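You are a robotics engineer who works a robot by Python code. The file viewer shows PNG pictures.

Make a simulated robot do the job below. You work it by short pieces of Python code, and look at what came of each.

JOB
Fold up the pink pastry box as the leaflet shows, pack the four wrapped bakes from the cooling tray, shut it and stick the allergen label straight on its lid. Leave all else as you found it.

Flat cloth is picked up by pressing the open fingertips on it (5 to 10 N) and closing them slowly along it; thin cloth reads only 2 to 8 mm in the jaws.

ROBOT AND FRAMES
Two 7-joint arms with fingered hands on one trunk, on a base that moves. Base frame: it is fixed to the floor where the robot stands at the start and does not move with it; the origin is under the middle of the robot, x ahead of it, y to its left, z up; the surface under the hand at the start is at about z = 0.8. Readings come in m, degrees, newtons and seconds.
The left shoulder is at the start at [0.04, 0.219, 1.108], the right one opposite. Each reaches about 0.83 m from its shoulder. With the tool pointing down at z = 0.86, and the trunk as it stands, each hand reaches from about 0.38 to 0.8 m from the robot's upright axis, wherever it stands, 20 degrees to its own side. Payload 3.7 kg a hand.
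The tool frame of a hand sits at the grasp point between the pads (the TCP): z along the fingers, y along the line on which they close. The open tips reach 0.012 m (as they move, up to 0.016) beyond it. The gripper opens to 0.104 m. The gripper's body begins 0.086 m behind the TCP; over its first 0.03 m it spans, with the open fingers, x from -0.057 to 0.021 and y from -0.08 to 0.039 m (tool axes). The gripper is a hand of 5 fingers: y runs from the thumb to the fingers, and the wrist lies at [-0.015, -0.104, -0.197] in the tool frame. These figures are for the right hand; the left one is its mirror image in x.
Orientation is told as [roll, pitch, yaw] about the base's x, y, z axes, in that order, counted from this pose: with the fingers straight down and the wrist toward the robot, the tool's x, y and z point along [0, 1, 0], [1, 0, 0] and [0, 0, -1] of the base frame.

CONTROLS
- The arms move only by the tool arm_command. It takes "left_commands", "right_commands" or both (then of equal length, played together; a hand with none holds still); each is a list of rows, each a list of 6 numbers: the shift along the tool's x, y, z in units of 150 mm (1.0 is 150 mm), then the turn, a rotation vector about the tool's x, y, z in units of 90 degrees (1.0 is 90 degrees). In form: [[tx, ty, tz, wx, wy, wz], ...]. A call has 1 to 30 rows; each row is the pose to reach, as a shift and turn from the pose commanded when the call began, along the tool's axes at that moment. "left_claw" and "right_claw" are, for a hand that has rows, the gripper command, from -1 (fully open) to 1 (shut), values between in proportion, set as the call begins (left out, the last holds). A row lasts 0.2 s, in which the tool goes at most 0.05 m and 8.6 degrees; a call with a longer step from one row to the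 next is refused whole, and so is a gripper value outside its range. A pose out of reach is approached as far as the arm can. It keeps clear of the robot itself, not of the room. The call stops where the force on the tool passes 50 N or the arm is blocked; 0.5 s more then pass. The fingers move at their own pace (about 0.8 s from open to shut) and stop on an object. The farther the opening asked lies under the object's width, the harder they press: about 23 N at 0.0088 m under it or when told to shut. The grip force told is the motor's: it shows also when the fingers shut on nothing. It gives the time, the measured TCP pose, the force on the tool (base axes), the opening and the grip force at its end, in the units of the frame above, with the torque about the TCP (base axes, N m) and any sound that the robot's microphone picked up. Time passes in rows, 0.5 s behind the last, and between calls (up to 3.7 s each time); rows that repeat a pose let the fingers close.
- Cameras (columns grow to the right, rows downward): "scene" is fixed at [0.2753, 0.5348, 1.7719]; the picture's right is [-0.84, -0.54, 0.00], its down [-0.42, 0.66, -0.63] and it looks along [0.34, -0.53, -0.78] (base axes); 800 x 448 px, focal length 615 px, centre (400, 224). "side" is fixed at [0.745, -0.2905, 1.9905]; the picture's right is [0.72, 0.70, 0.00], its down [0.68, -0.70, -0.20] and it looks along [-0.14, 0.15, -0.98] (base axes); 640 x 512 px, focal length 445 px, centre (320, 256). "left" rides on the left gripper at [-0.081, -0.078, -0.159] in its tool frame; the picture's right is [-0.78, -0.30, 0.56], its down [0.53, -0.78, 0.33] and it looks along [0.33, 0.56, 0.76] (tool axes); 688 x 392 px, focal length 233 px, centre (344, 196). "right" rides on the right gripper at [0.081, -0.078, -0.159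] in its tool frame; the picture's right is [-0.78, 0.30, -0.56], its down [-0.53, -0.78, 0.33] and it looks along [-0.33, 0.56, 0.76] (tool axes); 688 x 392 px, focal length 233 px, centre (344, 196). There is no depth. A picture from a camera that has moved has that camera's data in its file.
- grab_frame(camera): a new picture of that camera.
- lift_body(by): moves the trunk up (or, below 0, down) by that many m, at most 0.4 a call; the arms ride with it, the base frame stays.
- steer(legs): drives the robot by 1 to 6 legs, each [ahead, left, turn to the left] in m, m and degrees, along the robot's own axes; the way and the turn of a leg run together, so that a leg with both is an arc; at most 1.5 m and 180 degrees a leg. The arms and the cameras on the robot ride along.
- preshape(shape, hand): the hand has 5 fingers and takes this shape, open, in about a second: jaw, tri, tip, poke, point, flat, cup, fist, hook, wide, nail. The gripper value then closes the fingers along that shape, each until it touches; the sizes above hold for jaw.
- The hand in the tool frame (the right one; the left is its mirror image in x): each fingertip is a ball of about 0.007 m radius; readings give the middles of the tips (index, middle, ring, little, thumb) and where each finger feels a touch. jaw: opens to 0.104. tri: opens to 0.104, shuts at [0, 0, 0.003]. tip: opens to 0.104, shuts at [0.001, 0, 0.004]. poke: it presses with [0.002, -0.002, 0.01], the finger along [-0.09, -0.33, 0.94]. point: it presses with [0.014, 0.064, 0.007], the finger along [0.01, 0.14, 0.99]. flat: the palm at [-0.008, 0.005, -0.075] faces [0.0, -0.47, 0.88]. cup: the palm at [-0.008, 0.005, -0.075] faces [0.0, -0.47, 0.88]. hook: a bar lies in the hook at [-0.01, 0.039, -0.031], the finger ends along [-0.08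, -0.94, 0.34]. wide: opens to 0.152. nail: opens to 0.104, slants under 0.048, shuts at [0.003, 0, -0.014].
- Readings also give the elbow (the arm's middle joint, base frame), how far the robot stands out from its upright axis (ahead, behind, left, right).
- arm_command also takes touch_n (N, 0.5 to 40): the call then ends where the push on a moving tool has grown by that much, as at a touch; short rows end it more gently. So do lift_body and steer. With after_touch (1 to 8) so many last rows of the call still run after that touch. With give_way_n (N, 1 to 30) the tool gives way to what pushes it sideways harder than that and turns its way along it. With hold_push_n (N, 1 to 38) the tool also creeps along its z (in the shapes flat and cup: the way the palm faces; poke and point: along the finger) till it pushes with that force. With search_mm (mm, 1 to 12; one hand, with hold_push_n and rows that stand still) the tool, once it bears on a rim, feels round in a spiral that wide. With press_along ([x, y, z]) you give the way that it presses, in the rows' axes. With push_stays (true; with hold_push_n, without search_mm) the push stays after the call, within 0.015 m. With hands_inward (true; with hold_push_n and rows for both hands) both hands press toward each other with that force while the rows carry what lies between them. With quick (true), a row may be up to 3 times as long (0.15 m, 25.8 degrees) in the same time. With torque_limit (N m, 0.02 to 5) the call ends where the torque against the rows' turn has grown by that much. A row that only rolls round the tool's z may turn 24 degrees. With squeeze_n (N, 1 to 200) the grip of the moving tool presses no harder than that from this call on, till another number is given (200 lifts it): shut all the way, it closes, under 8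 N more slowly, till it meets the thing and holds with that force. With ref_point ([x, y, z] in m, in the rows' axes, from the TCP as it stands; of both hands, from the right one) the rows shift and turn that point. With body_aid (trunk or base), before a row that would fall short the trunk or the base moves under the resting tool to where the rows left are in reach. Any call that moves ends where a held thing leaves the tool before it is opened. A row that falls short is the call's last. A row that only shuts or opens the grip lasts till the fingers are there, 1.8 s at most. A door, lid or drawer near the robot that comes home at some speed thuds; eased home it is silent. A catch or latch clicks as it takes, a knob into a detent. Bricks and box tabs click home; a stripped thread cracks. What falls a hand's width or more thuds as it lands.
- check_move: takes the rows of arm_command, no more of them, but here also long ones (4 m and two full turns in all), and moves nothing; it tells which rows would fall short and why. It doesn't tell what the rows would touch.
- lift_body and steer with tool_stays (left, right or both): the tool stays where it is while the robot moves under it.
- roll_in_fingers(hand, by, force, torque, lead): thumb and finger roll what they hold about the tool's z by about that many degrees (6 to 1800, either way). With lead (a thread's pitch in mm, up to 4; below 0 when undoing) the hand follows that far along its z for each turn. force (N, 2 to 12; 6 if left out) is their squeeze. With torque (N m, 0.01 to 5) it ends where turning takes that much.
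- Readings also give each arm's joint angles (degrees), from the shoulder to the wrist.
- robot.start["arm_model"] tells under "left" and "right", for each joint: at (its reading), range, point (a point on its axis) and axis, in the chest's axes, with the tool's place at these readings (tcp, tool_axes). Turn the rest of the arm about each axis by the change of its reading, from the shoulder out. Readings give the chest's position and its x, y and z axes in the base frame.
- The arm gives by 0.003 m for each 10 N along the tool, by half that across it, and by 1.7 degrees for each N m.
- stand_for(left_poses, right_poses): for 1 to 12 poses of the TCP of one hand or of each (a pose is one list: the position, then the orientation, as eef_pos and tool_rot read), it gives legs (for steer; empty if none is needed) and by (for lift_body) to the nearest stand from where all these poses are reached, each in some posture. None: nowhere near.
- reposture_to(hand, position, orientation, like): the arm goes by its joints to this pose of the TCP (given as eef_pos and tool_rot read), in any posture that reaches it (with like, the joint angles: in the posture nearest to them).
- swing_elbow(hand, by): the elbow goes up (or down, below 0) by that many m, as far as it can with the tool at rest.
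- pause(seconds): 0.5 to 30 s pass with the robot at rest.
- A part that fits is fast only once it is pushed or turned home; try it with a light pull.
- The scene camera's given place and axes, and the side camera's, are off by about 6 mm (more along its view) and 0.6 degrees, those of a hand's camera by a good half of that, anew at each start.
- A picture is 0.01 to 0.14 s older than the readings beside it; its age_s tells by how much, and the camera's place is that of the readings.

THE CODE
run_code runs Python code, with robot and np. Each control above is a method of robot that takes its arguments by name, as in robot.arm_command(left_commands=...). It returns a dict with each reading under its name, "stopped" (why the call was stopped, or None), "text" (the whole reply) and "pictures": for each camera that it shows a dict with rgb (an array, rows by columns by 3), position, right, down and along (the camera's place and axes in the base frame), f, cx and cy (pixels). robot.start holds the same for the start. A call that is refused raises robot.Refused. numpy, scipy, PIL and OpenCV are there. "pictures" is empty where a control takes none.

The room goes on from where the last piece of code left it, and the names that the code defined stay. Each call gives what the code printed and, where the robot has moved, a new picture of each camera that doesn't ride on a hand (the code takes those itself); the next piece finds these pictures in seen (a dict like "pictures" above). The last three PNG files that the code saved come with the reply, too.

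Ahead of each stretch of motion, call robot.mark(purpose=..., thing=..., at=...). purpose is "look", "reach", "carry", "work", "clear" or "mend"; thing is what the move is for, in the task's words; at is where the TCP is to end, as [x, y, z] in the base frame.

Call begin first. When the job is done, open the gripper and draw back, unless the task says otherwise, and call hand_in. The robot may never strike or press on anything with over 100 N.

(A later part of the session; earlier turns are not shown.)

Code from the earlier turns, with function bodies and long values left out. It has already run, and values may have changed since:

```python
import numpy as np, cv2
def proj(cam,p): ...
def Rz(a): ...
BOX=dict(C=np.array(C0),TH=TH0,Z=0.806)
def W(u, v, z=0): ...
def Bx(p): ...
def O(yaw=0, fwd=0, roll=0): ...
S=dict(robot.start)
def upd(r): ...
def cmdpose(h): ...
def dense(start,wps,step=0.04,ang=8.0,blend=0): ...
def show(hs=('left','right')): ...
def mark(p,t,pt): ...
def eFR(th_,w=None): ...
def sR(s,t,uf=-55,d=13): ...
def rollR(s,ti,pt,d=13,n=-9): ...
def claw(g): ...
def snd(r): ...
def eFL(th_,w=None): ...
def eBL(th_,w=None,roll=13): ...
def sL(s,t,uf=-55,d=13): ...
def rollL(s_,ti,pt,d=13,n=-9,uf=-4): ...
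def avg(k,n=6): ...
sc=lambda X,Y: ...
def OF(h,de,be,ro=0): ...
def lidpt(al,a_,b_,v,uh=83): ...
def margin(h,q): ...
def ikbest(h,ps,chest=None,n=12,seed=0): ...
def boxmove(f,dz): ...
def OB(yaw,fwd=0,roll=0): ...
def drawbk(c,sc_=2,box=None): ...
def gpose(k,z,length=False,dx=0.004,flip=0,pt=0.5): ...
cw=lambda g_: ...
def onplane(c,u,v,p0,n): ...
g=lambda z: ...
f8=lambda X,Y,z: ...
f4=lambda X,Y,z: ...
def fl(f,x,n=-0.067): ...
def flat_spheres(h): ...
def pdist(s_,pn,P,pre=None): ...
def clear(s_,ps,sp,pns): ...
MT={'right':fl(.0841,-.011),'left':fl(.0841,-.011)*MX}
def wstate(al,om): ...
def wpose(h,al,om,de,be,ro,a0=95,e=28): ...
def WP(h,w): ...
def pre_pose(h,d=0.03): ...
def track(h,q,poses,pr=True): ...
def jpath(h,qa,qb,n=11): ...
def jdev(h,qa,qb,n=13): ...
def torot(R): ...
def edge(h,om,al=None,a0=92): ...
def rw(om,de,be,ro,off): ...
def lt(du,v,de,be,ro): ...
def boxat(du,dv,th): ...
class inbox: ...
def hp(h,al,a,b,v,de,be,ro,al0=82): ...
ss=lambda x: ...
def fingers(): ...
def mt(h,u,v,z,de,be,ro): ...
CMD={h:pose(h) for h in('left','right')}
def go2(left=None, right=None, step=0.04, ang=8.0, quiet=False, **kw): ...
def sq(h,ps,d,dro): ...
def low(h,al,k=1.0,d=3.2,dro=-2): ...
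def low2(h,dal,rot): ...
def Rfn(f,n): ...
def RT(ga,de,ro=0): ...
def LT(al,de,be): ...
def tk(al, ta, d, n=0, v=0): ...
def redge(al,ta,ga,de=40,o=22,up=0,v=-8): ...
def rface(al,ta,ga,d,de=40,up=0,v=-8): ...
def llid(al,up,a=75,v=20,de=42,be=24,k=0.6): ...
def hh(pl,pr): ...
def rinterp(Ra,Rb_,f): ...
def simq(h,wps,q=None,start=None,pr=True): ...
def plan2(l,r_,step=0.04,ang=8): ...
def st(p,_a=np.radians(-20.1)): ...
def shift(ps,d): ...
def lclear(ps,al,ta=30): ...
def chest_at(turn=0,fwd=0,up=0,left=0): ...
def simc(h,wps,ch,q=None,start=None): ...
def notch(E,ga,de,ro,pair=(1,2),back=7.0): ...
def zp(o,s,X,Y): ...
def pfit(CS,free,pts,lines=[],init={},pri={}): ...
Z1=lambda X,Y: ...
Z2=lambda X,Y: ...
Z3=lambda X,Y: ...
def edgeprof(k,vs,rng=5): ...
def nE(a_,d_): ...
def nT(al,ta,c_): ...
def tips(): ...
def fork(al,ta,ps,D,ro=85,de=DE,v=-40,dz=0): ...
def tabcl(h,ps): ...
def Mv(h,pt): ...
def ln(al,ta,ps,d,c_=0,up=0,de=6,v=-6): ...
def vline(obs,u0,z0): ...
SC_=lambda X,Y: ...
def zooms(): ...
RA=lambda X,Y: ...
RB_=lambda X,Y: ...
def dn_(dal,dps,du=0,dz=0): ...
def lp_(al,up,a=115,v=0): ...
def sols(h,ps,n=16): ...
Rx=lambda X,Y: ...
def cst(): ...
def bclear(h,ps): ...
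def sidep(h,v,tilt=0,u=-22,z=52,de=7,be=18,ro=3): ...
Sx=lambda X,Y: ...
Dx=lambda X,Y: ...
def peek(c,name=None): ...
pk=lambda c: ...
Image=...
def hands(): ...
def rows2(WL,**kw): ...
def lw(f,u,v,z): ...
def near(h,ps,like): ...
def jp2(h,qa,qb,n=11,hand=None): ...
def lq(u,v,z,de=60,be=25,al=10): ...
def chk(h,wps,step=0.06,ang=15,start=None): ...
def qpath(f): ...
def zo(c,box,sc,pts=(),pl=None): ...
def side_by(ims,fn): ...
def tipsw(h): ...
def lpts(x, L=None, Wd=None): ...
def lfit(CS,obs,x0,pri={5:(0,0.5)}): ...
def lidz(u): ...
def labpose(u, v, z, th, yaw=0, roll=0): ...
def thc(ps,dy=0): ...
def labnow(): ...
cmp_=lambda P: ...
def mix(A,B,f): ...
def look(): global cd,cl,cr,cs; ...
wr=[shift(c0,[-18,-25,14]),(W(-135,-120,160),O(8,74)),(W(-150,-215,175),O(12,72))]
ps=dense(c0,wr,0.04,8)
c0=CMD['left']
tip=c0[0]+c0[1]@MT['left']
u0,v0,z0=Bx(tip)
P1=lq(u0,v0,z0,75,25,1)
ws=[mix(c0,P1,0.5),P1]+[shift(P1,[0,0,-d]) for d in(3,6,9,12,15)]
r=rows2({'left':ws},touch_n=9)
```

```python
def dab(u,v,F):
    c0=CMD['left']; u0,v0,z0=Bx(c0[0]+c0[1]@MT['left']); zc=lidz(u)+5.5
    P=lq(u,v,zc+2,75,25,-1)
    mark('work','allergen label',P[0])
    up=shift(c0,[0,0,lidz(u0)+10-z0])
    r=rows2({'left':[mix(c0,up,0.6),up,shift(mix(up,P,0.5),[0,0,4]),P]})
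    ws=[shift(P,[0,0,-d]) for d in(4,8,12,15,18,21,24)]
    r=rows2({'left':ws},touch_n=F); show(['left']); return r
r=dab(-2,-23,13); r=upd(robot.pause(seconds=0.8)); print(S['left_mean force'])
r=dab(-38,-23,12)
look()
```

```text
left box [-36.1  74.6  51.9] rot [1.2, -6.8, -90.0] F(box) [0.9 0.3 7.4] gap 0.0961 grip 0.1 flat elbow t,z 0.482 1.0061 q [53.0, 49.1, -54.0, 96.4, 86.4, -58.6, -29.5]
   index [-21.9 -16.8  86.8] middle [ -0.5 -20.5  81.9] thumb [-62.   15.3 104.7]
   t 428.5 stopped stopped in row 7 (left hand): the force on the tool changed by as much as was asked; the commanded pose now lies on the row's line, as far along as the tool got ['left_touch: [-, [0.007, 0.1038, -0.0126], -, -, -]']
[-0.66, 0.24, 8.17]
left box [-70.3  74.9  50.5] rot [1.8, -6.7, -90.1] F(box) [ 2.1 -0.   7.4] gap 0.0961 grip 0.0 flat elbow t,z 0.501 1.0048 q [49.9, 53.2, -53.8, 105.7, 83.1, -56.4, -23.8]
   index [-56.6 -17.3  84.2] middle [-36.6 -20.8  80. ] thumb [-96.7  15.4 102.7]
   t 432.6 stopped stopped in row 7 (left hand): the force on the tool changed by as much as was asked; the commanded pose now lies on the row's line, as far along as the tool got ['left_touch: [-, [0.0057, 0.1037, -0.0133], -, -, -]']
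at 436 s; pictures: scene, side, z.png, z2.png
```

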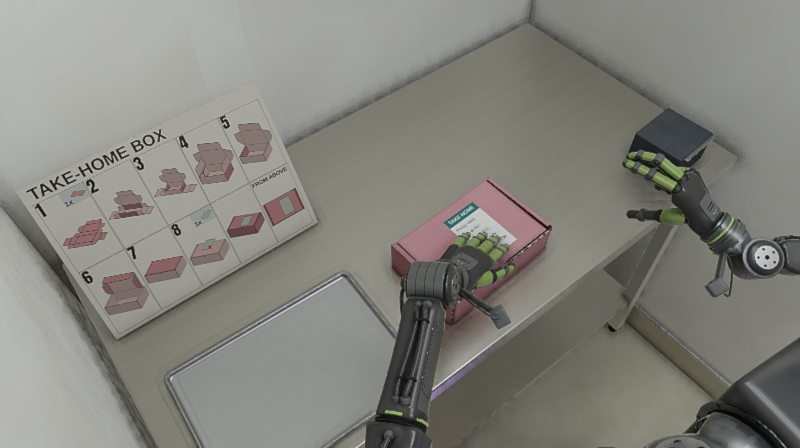

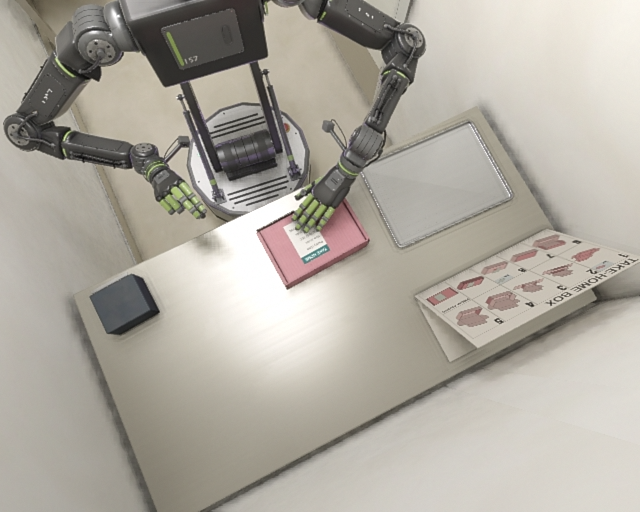

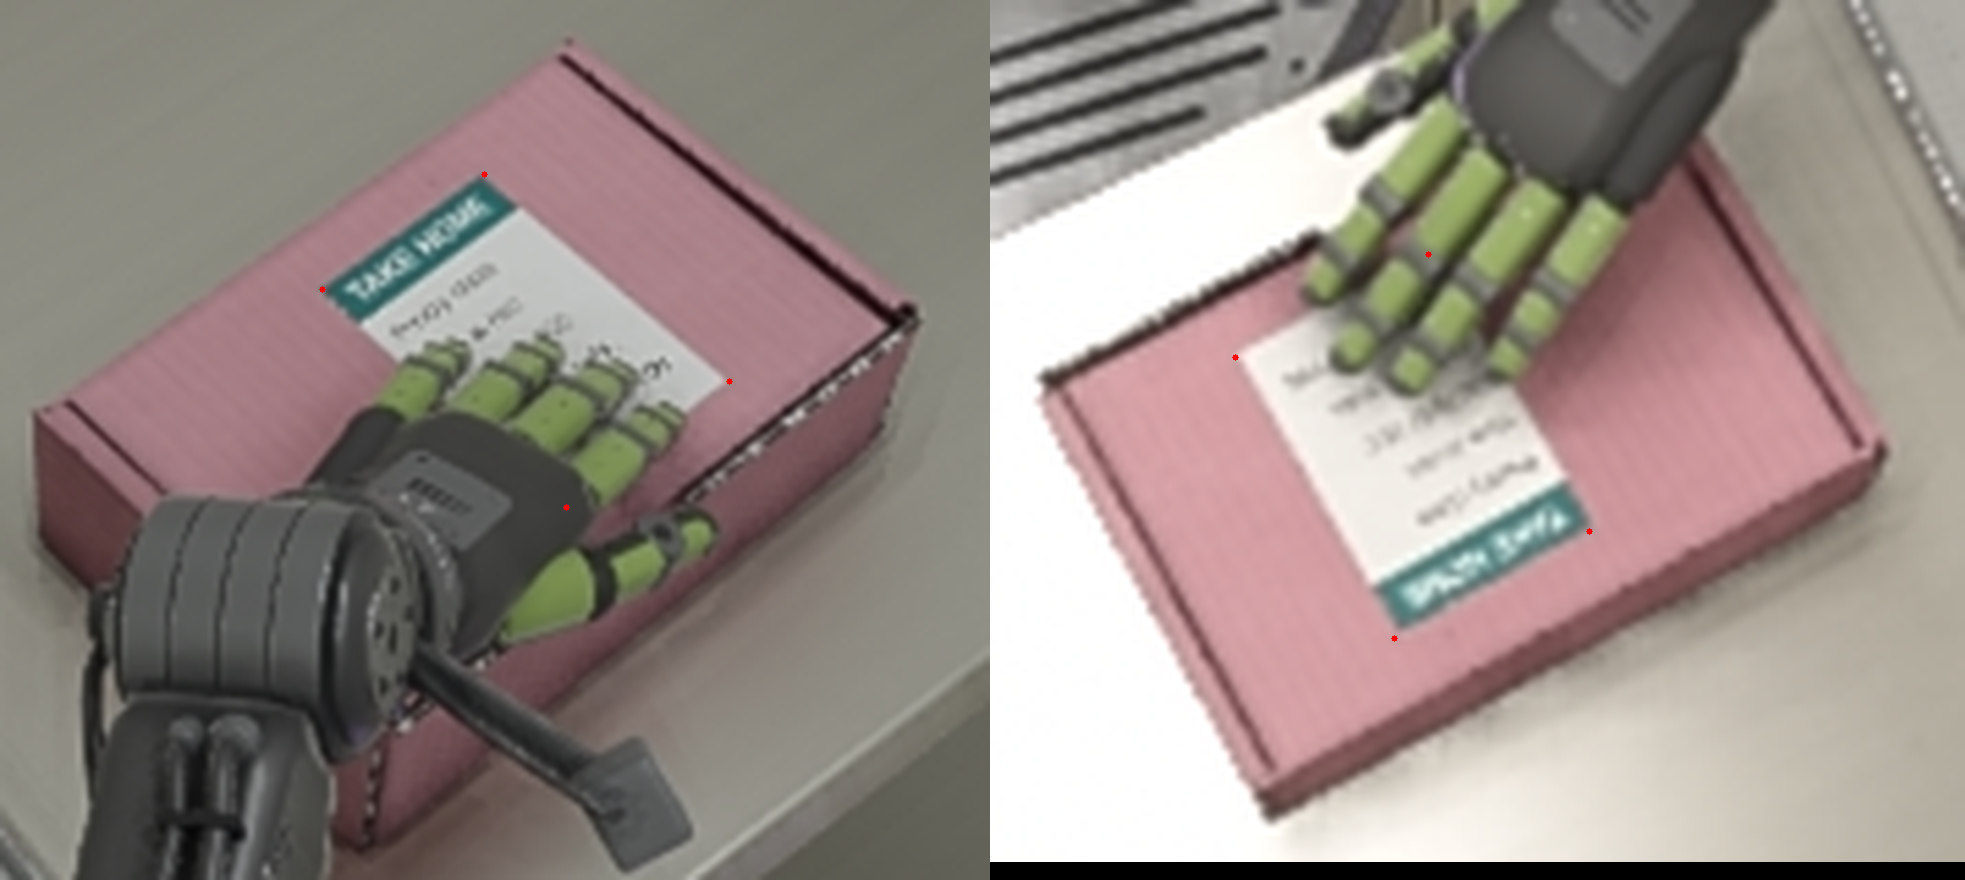

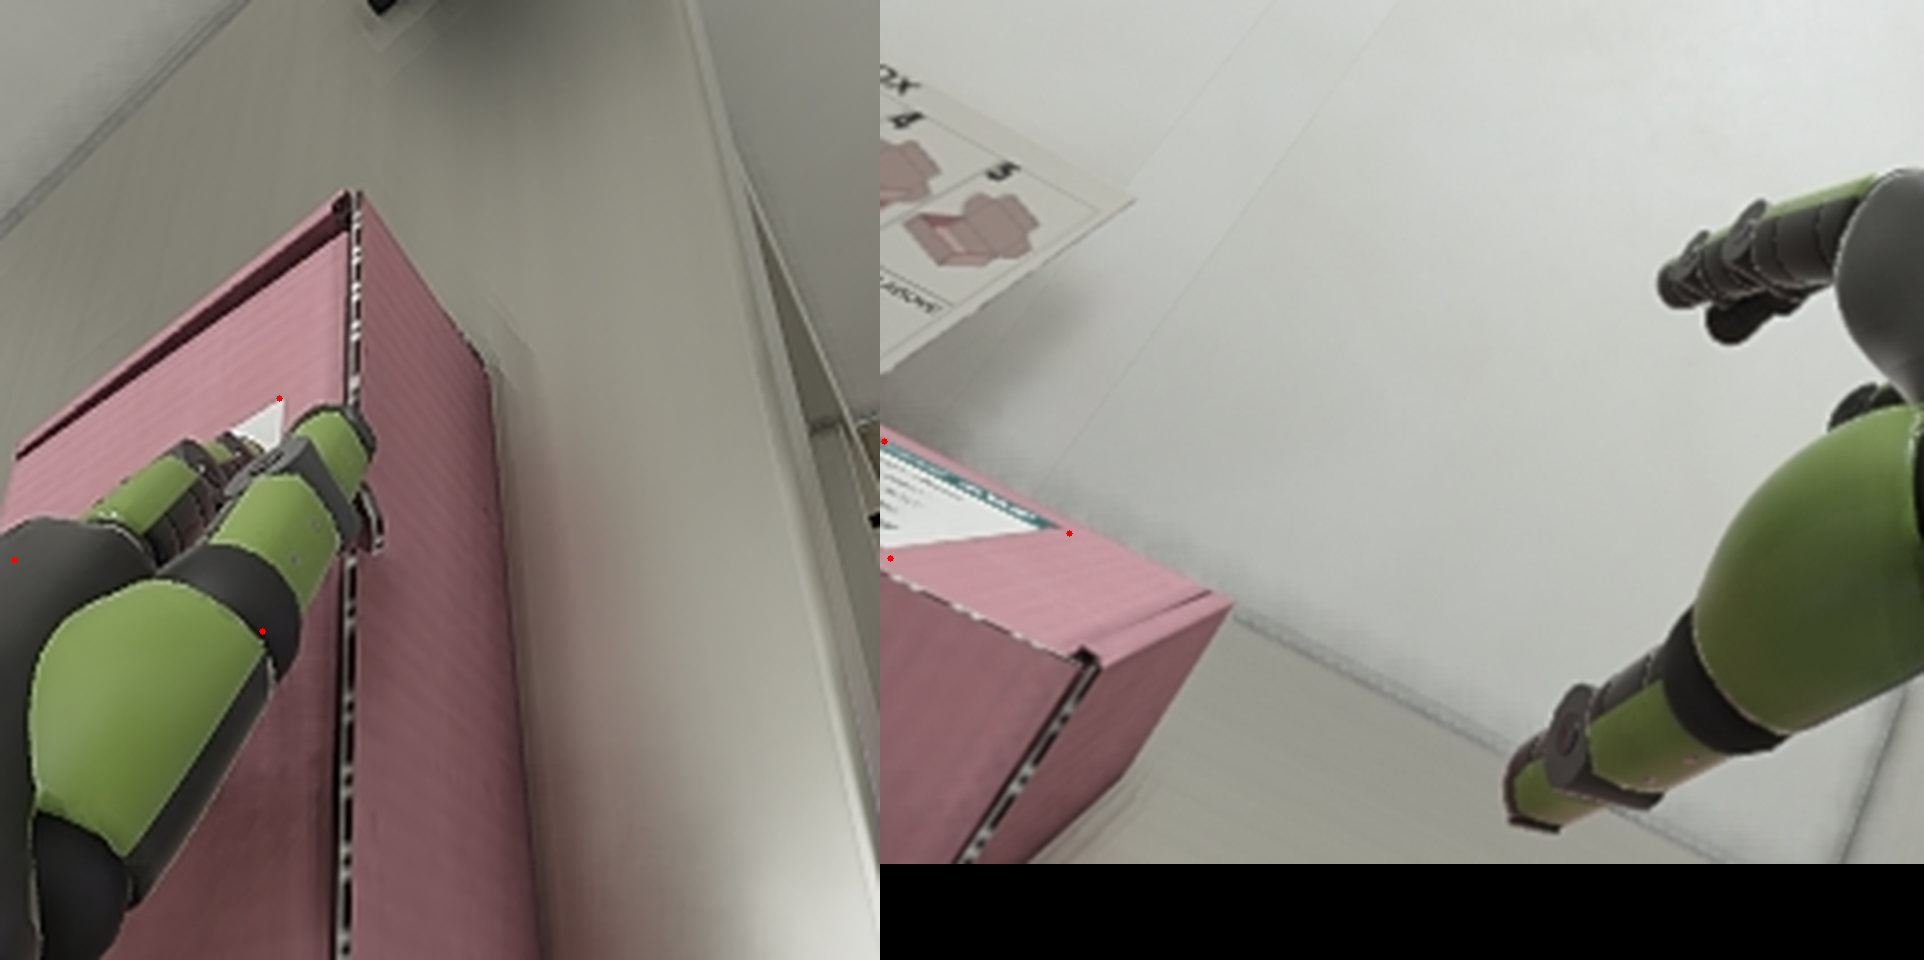

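```python
c0=CMD['left']; z0=Bx(c0[0]+c0[1]@MT['left']); print(np.round(z0,1))
mark('work','allergen label',shift(c0,[0,0,-8])[0])
r=rows2({'left':[shift(c0,[0,0,-d]) for d in(3,6,8,8,8,8,8)]}); show(['left']); print(S.get('left_mean force'))
ws=[shift(c0,d) for d in([0,0,-2],[0,0,3],[0,0,6],[0,4,6],[0,9,6],[0,14,6],[0,18,6])]
mark('work','allergen label',ws[-1][0])
r=rows2({'left':ws}); show(['left'])
look()
```

```text
[-31.6 -20.8  80.3]
left box [-72.6  75.7  45.6] rot [2.1, -7.3, -90.7] F(box) [-2.8  4.1 11.5] gap 0.0961 grip 0.0 flat elbow t,z 0.501 0.9993 q [48.8, 53.3, -53.8, 105.5, 83.4, -55.1, -25.4]
   index [-60.1 -16.3  80.2] middle [-34.  -22.1  80.6] thumb [-100.    16.9   98.1]
   t 437.7 stopped None ['left_touch: [-, [0.0107, 0.1071, -0.0161], [0.0324, 0.0964, -0.0175], -, -]']
[-0.97, 3.8, 10.61]
left box [-71.8  92.8  55.3] rot [1.6, -5.5, -90.8] F(box) [-1.1 -0.5  2.9] gap 0.0961 grip 0.0 flat elbow t,z 0.507 1.0082 q [49.8, 55.3, -52.9, 105.8, 85.7, -58.2, -26.1]
   index [-59.   -0.2  87.1] middle [-34.7  -2.6  82.2] thumb [-98.5  32.6 106.6]
   t 439.6 stopped None ['left_touch: [-, [0.011, 0.1031, -0.0113], -, -, -]']
at 443 s; pictures: scene, side, z.png, z2.png
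```

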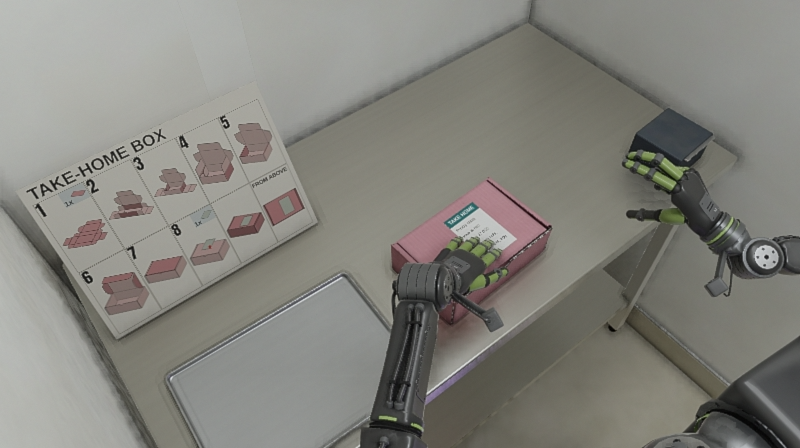

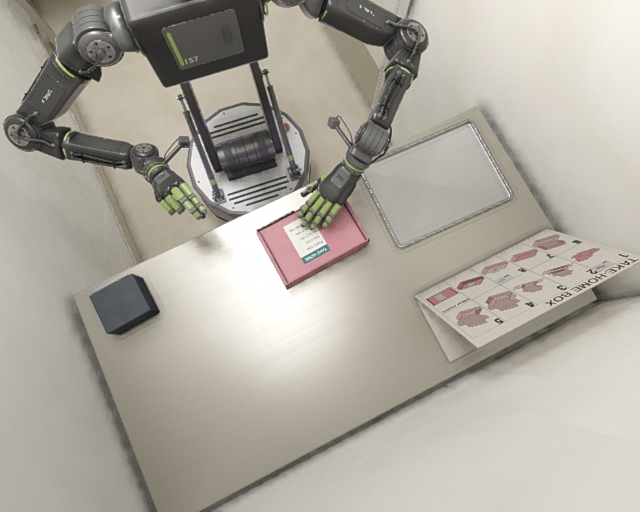

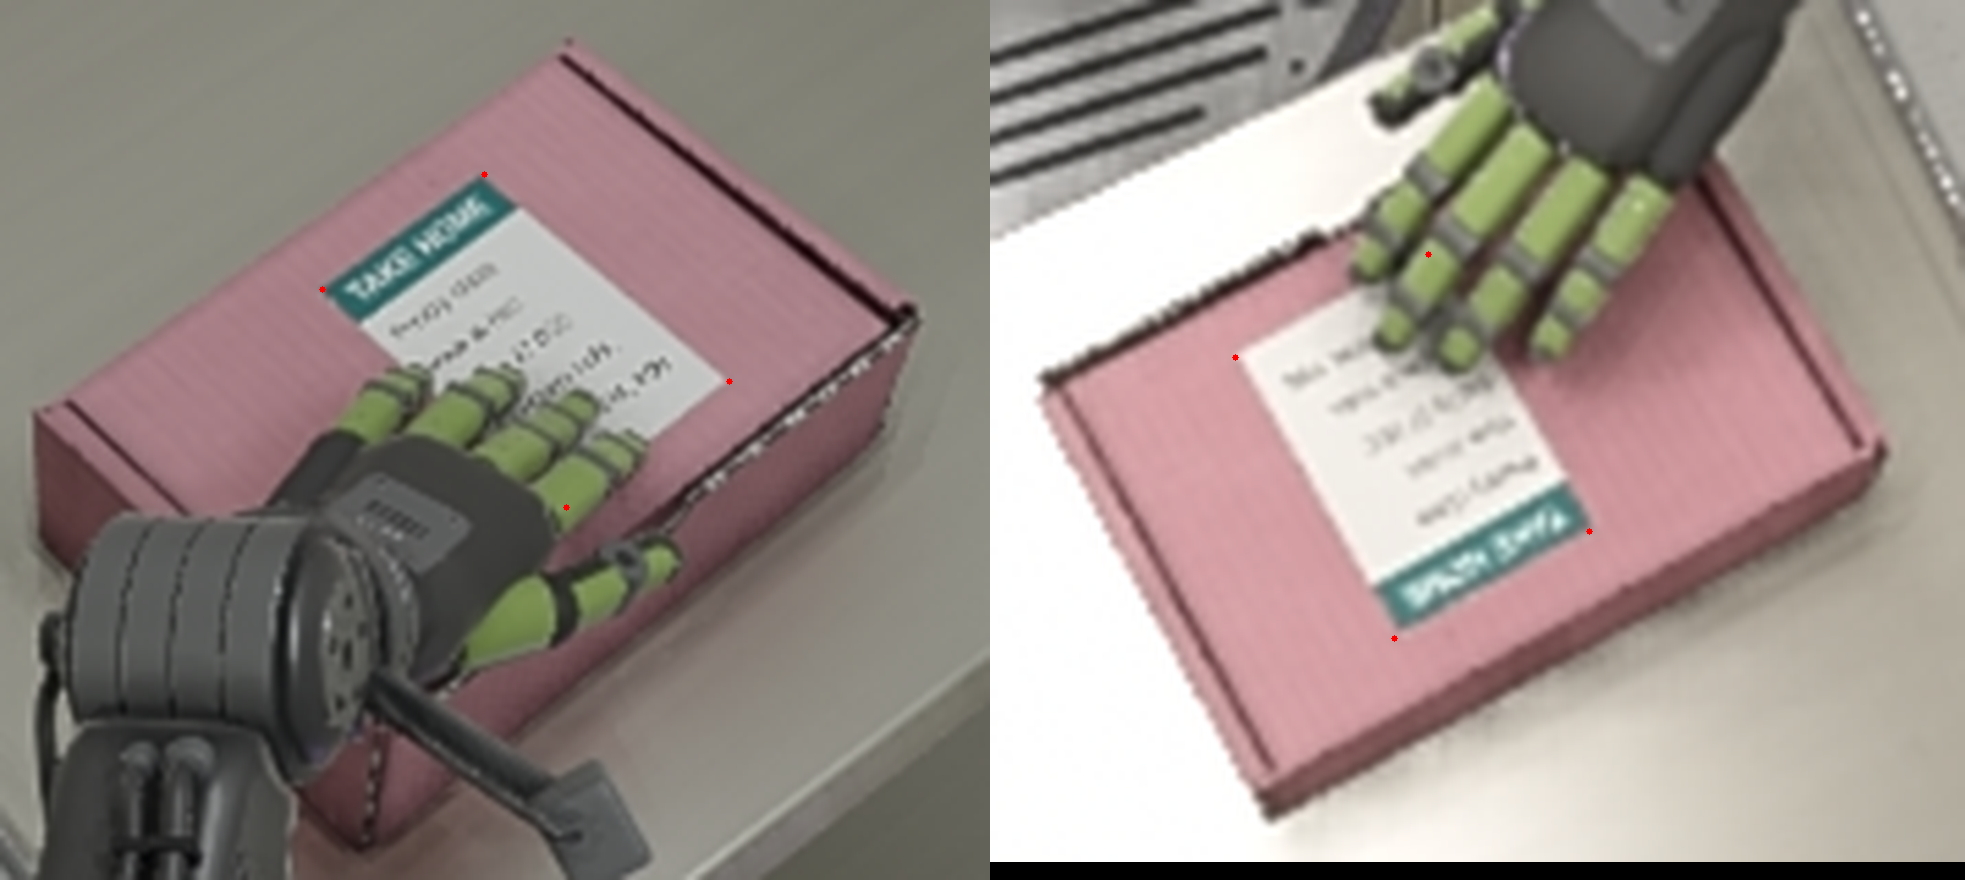

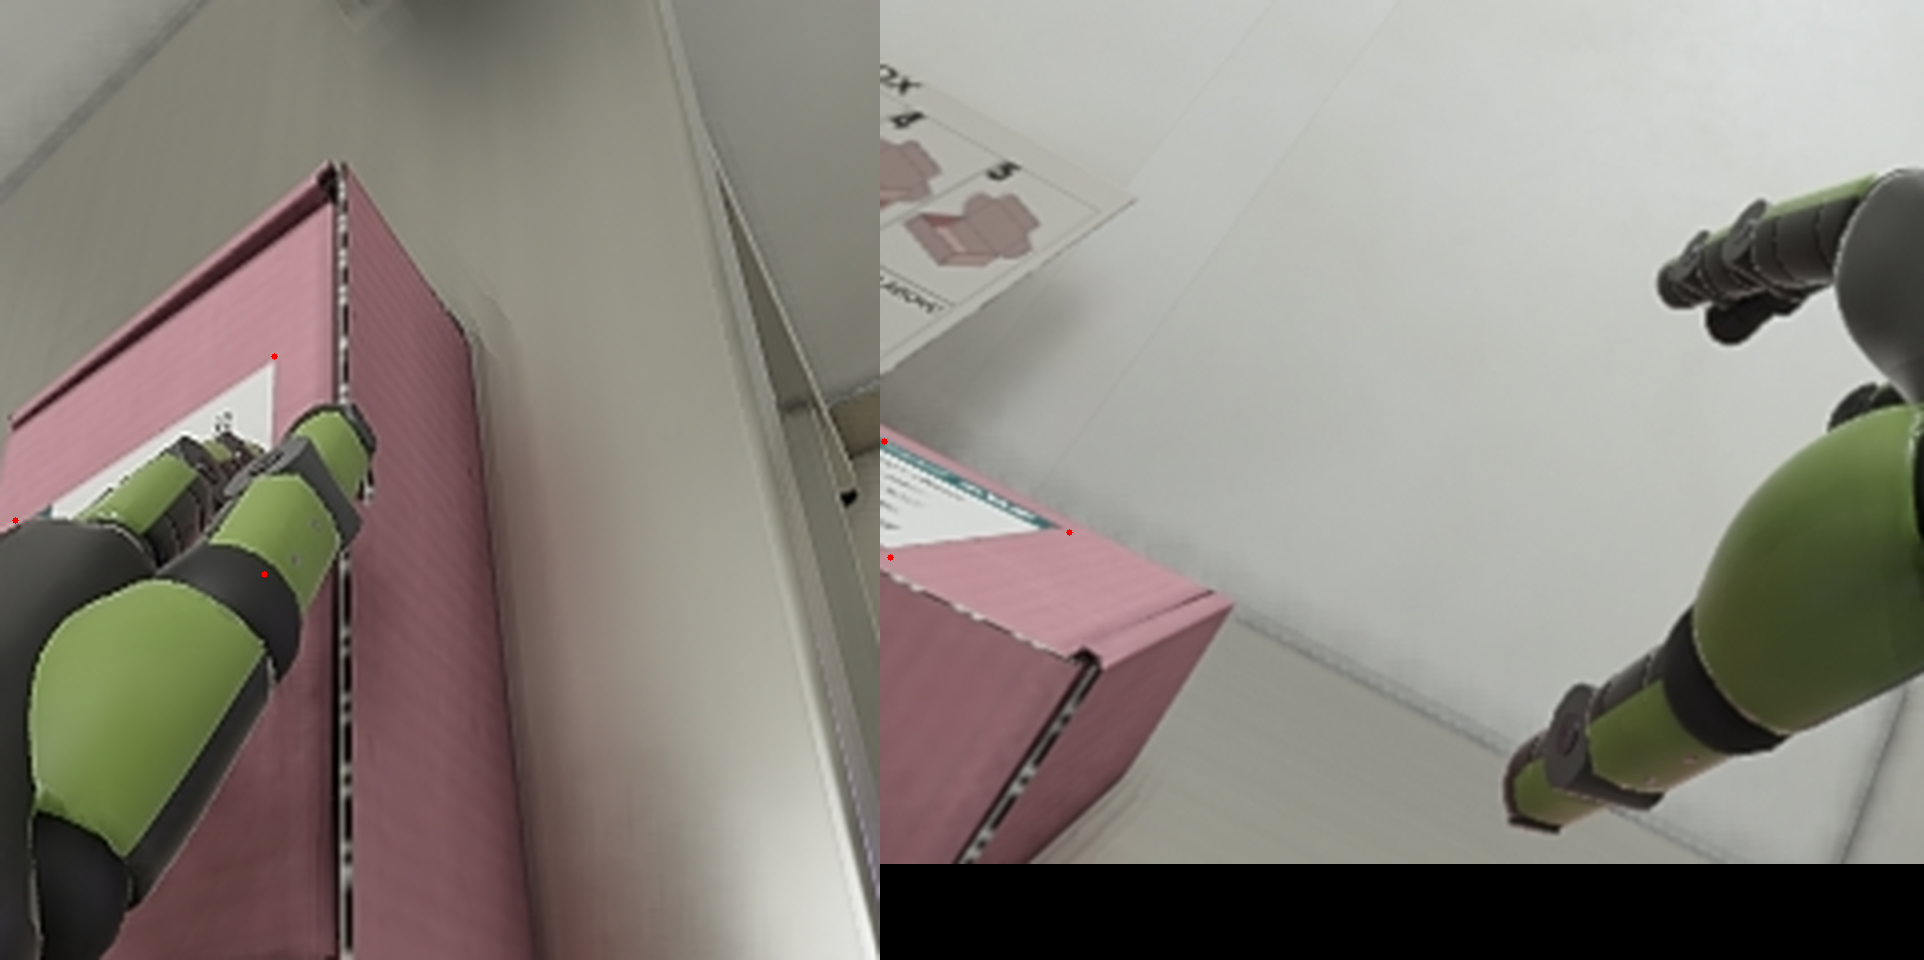

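```python
c0=CMD['left']
wl=[shift(c0,[0,4,14]),lq(-50,55,140,65,24,3),lq(-85,150,205,48,20,6)]
print(simq('left',wl)[:2],[bclear('left',p)[0] for p in dense(c0,wl,0.04,8)]); t=chk('left',wl,0.04,8); print(t)
if 'every row' in t:
    mark('clear','pink pastry box',wl[-1][0])
    r=go2(left=wl,step=0.04,left_claw=-1)
cl=avg('left',8); cr=avg('right',8); cs=avg('scene',16); cd=avg('side',16)
# top view of the lid, rectified from both fixed cameras
def rect(c,sc=4):
    U,V=np.meshgrid(np.linspace(100,-100,200*sc),np.linspace(145,-145,290*sc),indexing='ij')
    P=(np.stack([U,V,lidz(U)-0.5],-1)@Rz(BOX['TH']).T)/1000+np.array([*BOX['C'],BOX['Z']]); px=proj(c,P.reshape(-1,3)).reshape(*U.shape,2).astype(np.float32)
    im=cv2.remap(c['rgb'],px[...,0],px[...,1],cv2.INTER_LANCZOS4).copy()
    for u,v in[(58,20.1),(58,-56.1),(-56.3,-56.1),(-56.3,20.1)]: cv2.circle(im,(int((145-v)*sc),int((100-u)*sc)),3,(255,0,0),-1)
    return im
side_by([rect(cs,3),rect(cd,3)],'/tmp/z.png'); side_by([cl['rgb'],cr['rgb']],'/tmp/z2.png')
a=[np.concatenate([robot.start['pictures'][k]['rgb'],c['rgb']],1) for k,c in(('scene',cs),('side',cd))]
im=Image.new('RGB',(1600,960)); im.paste(Image.fromarray(a[0]),(0,0)); im.paste(Image.fromarray(a[1]),(0,448)); im.save('/tmp/z3.png')
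```

```text
left [ 50.  56. -52. 107.  87. -58. -26.] elbow [0.38 0.41 1.01] t 0.51
   left [ 53.  67. -48. 115.  91. -63. -13.] elbow [0.36 0.45 1.05] t 0.55
   left [ 53.  95. -45. 131. 102. -53.  -0.] elbow [0.27 0.53 1.15] t 0.59
(13, np.float64(0.0)) [8.7, 28.2, 47.4, 68.7, 89.9, 117.2]
every row is in reach
left box [-162.7  217.1  183.1] rot [-4.0, -2.4, -64.6] F(box) [-0.3 -0.3 -0.4] gap 0.0961 grip 0.3 flat elbow t,z 0.588 1.1382 q [51.4, 92.7, -41.1, 129.5, 101.5, -57.3, 0.7]
   index [-107.5  139.7  211. ] middle [-83.2 147.6 207.1] thumb [-154.9  152.6  235.5]
   t 446.8 stopped None []
at 451 s; pictures: scene, side, z.png, z2.png, z3.png
```

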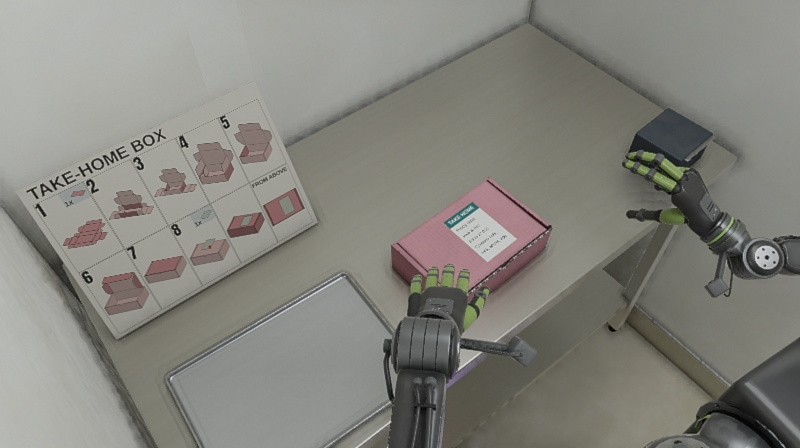

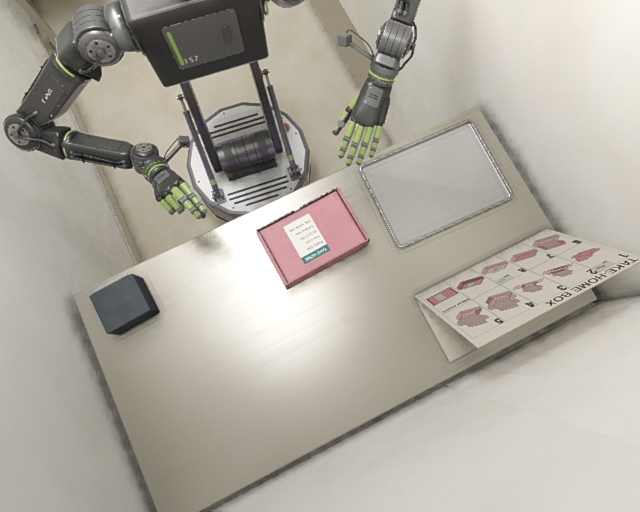

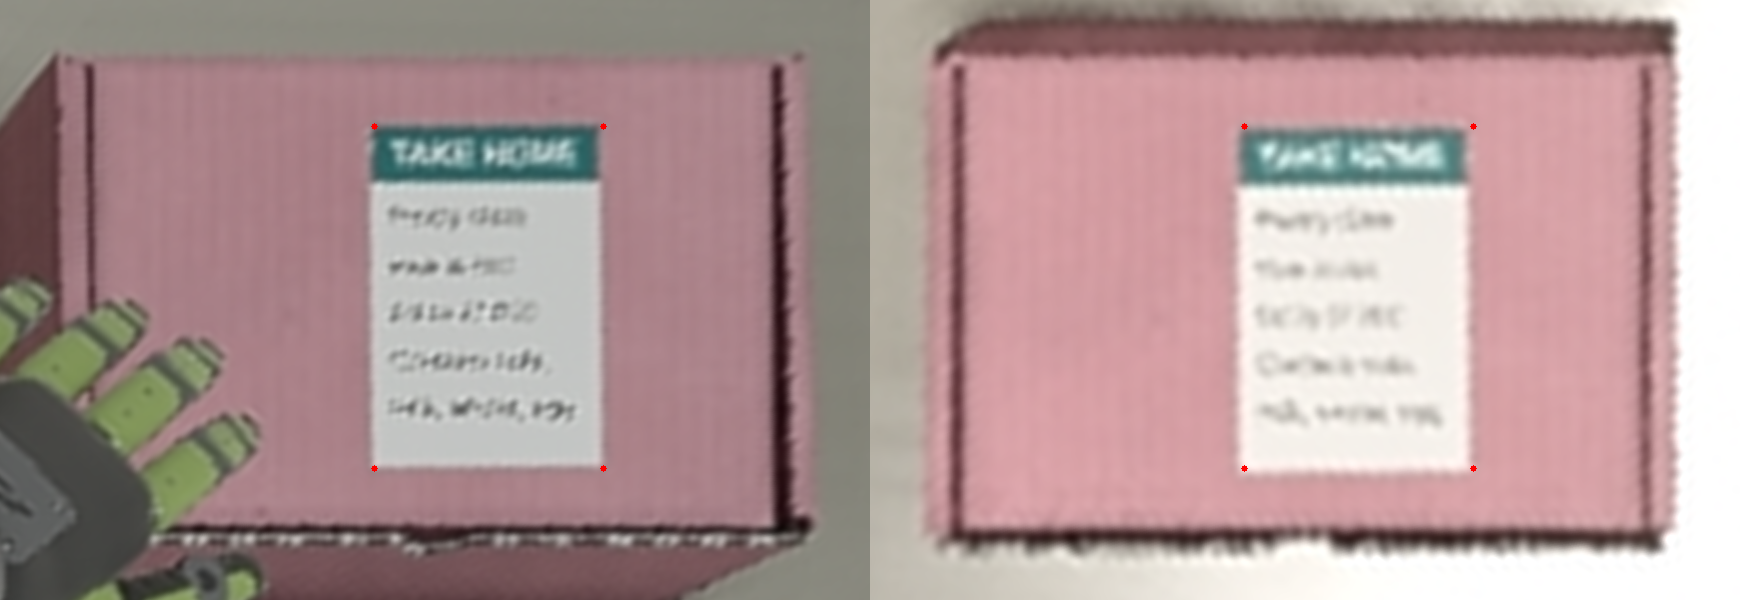

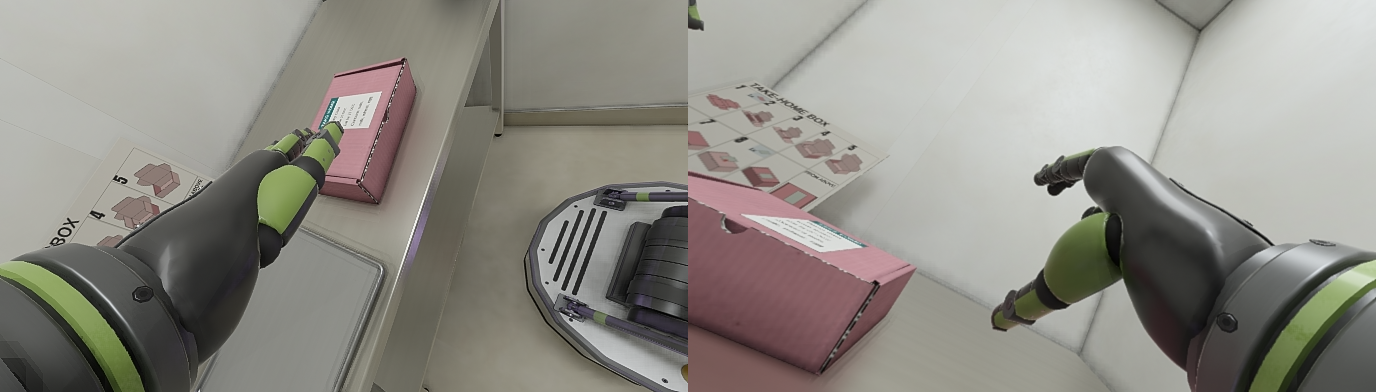

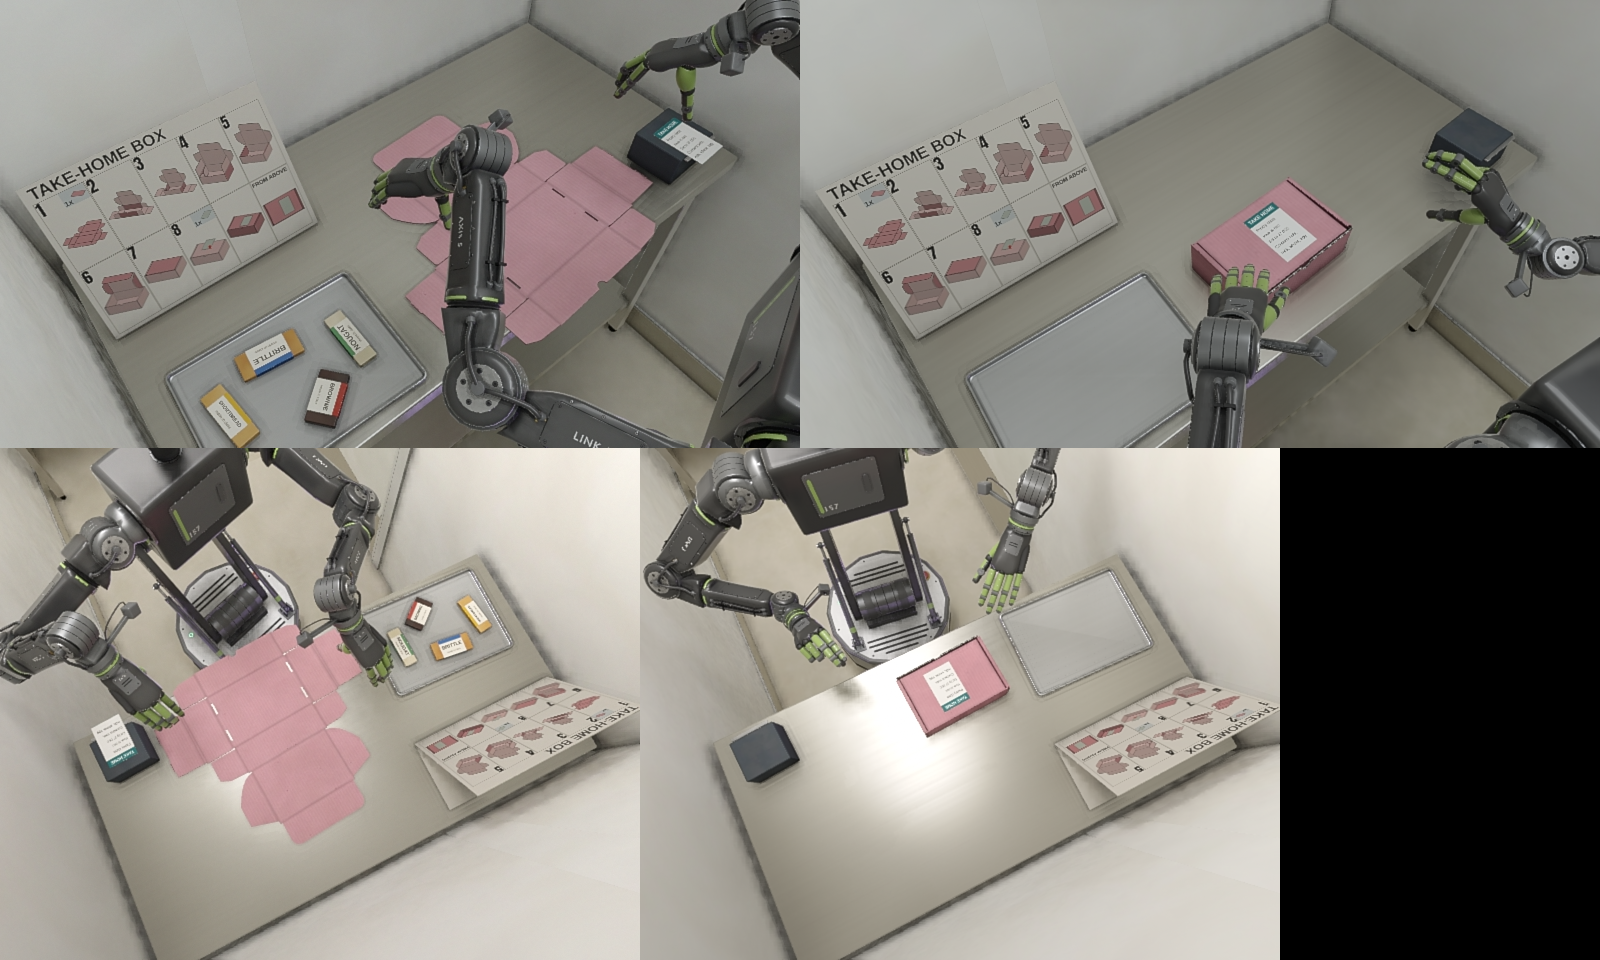

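View /tmp/z3.png

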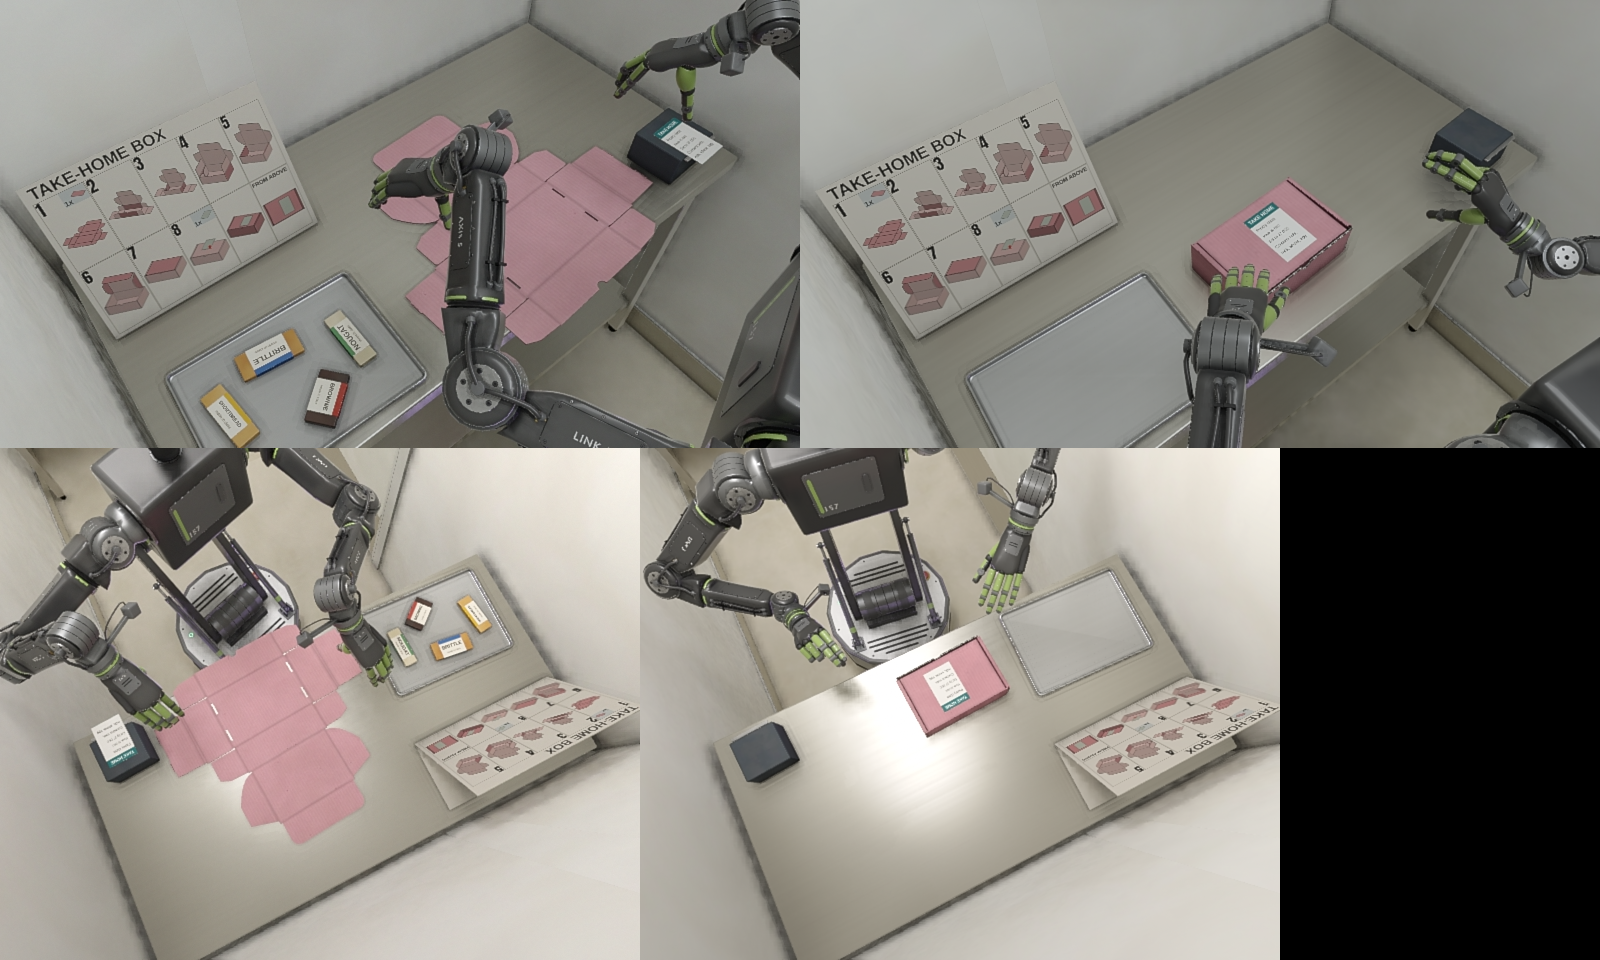

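Request:
hand_in()

```text
Handed in.
```

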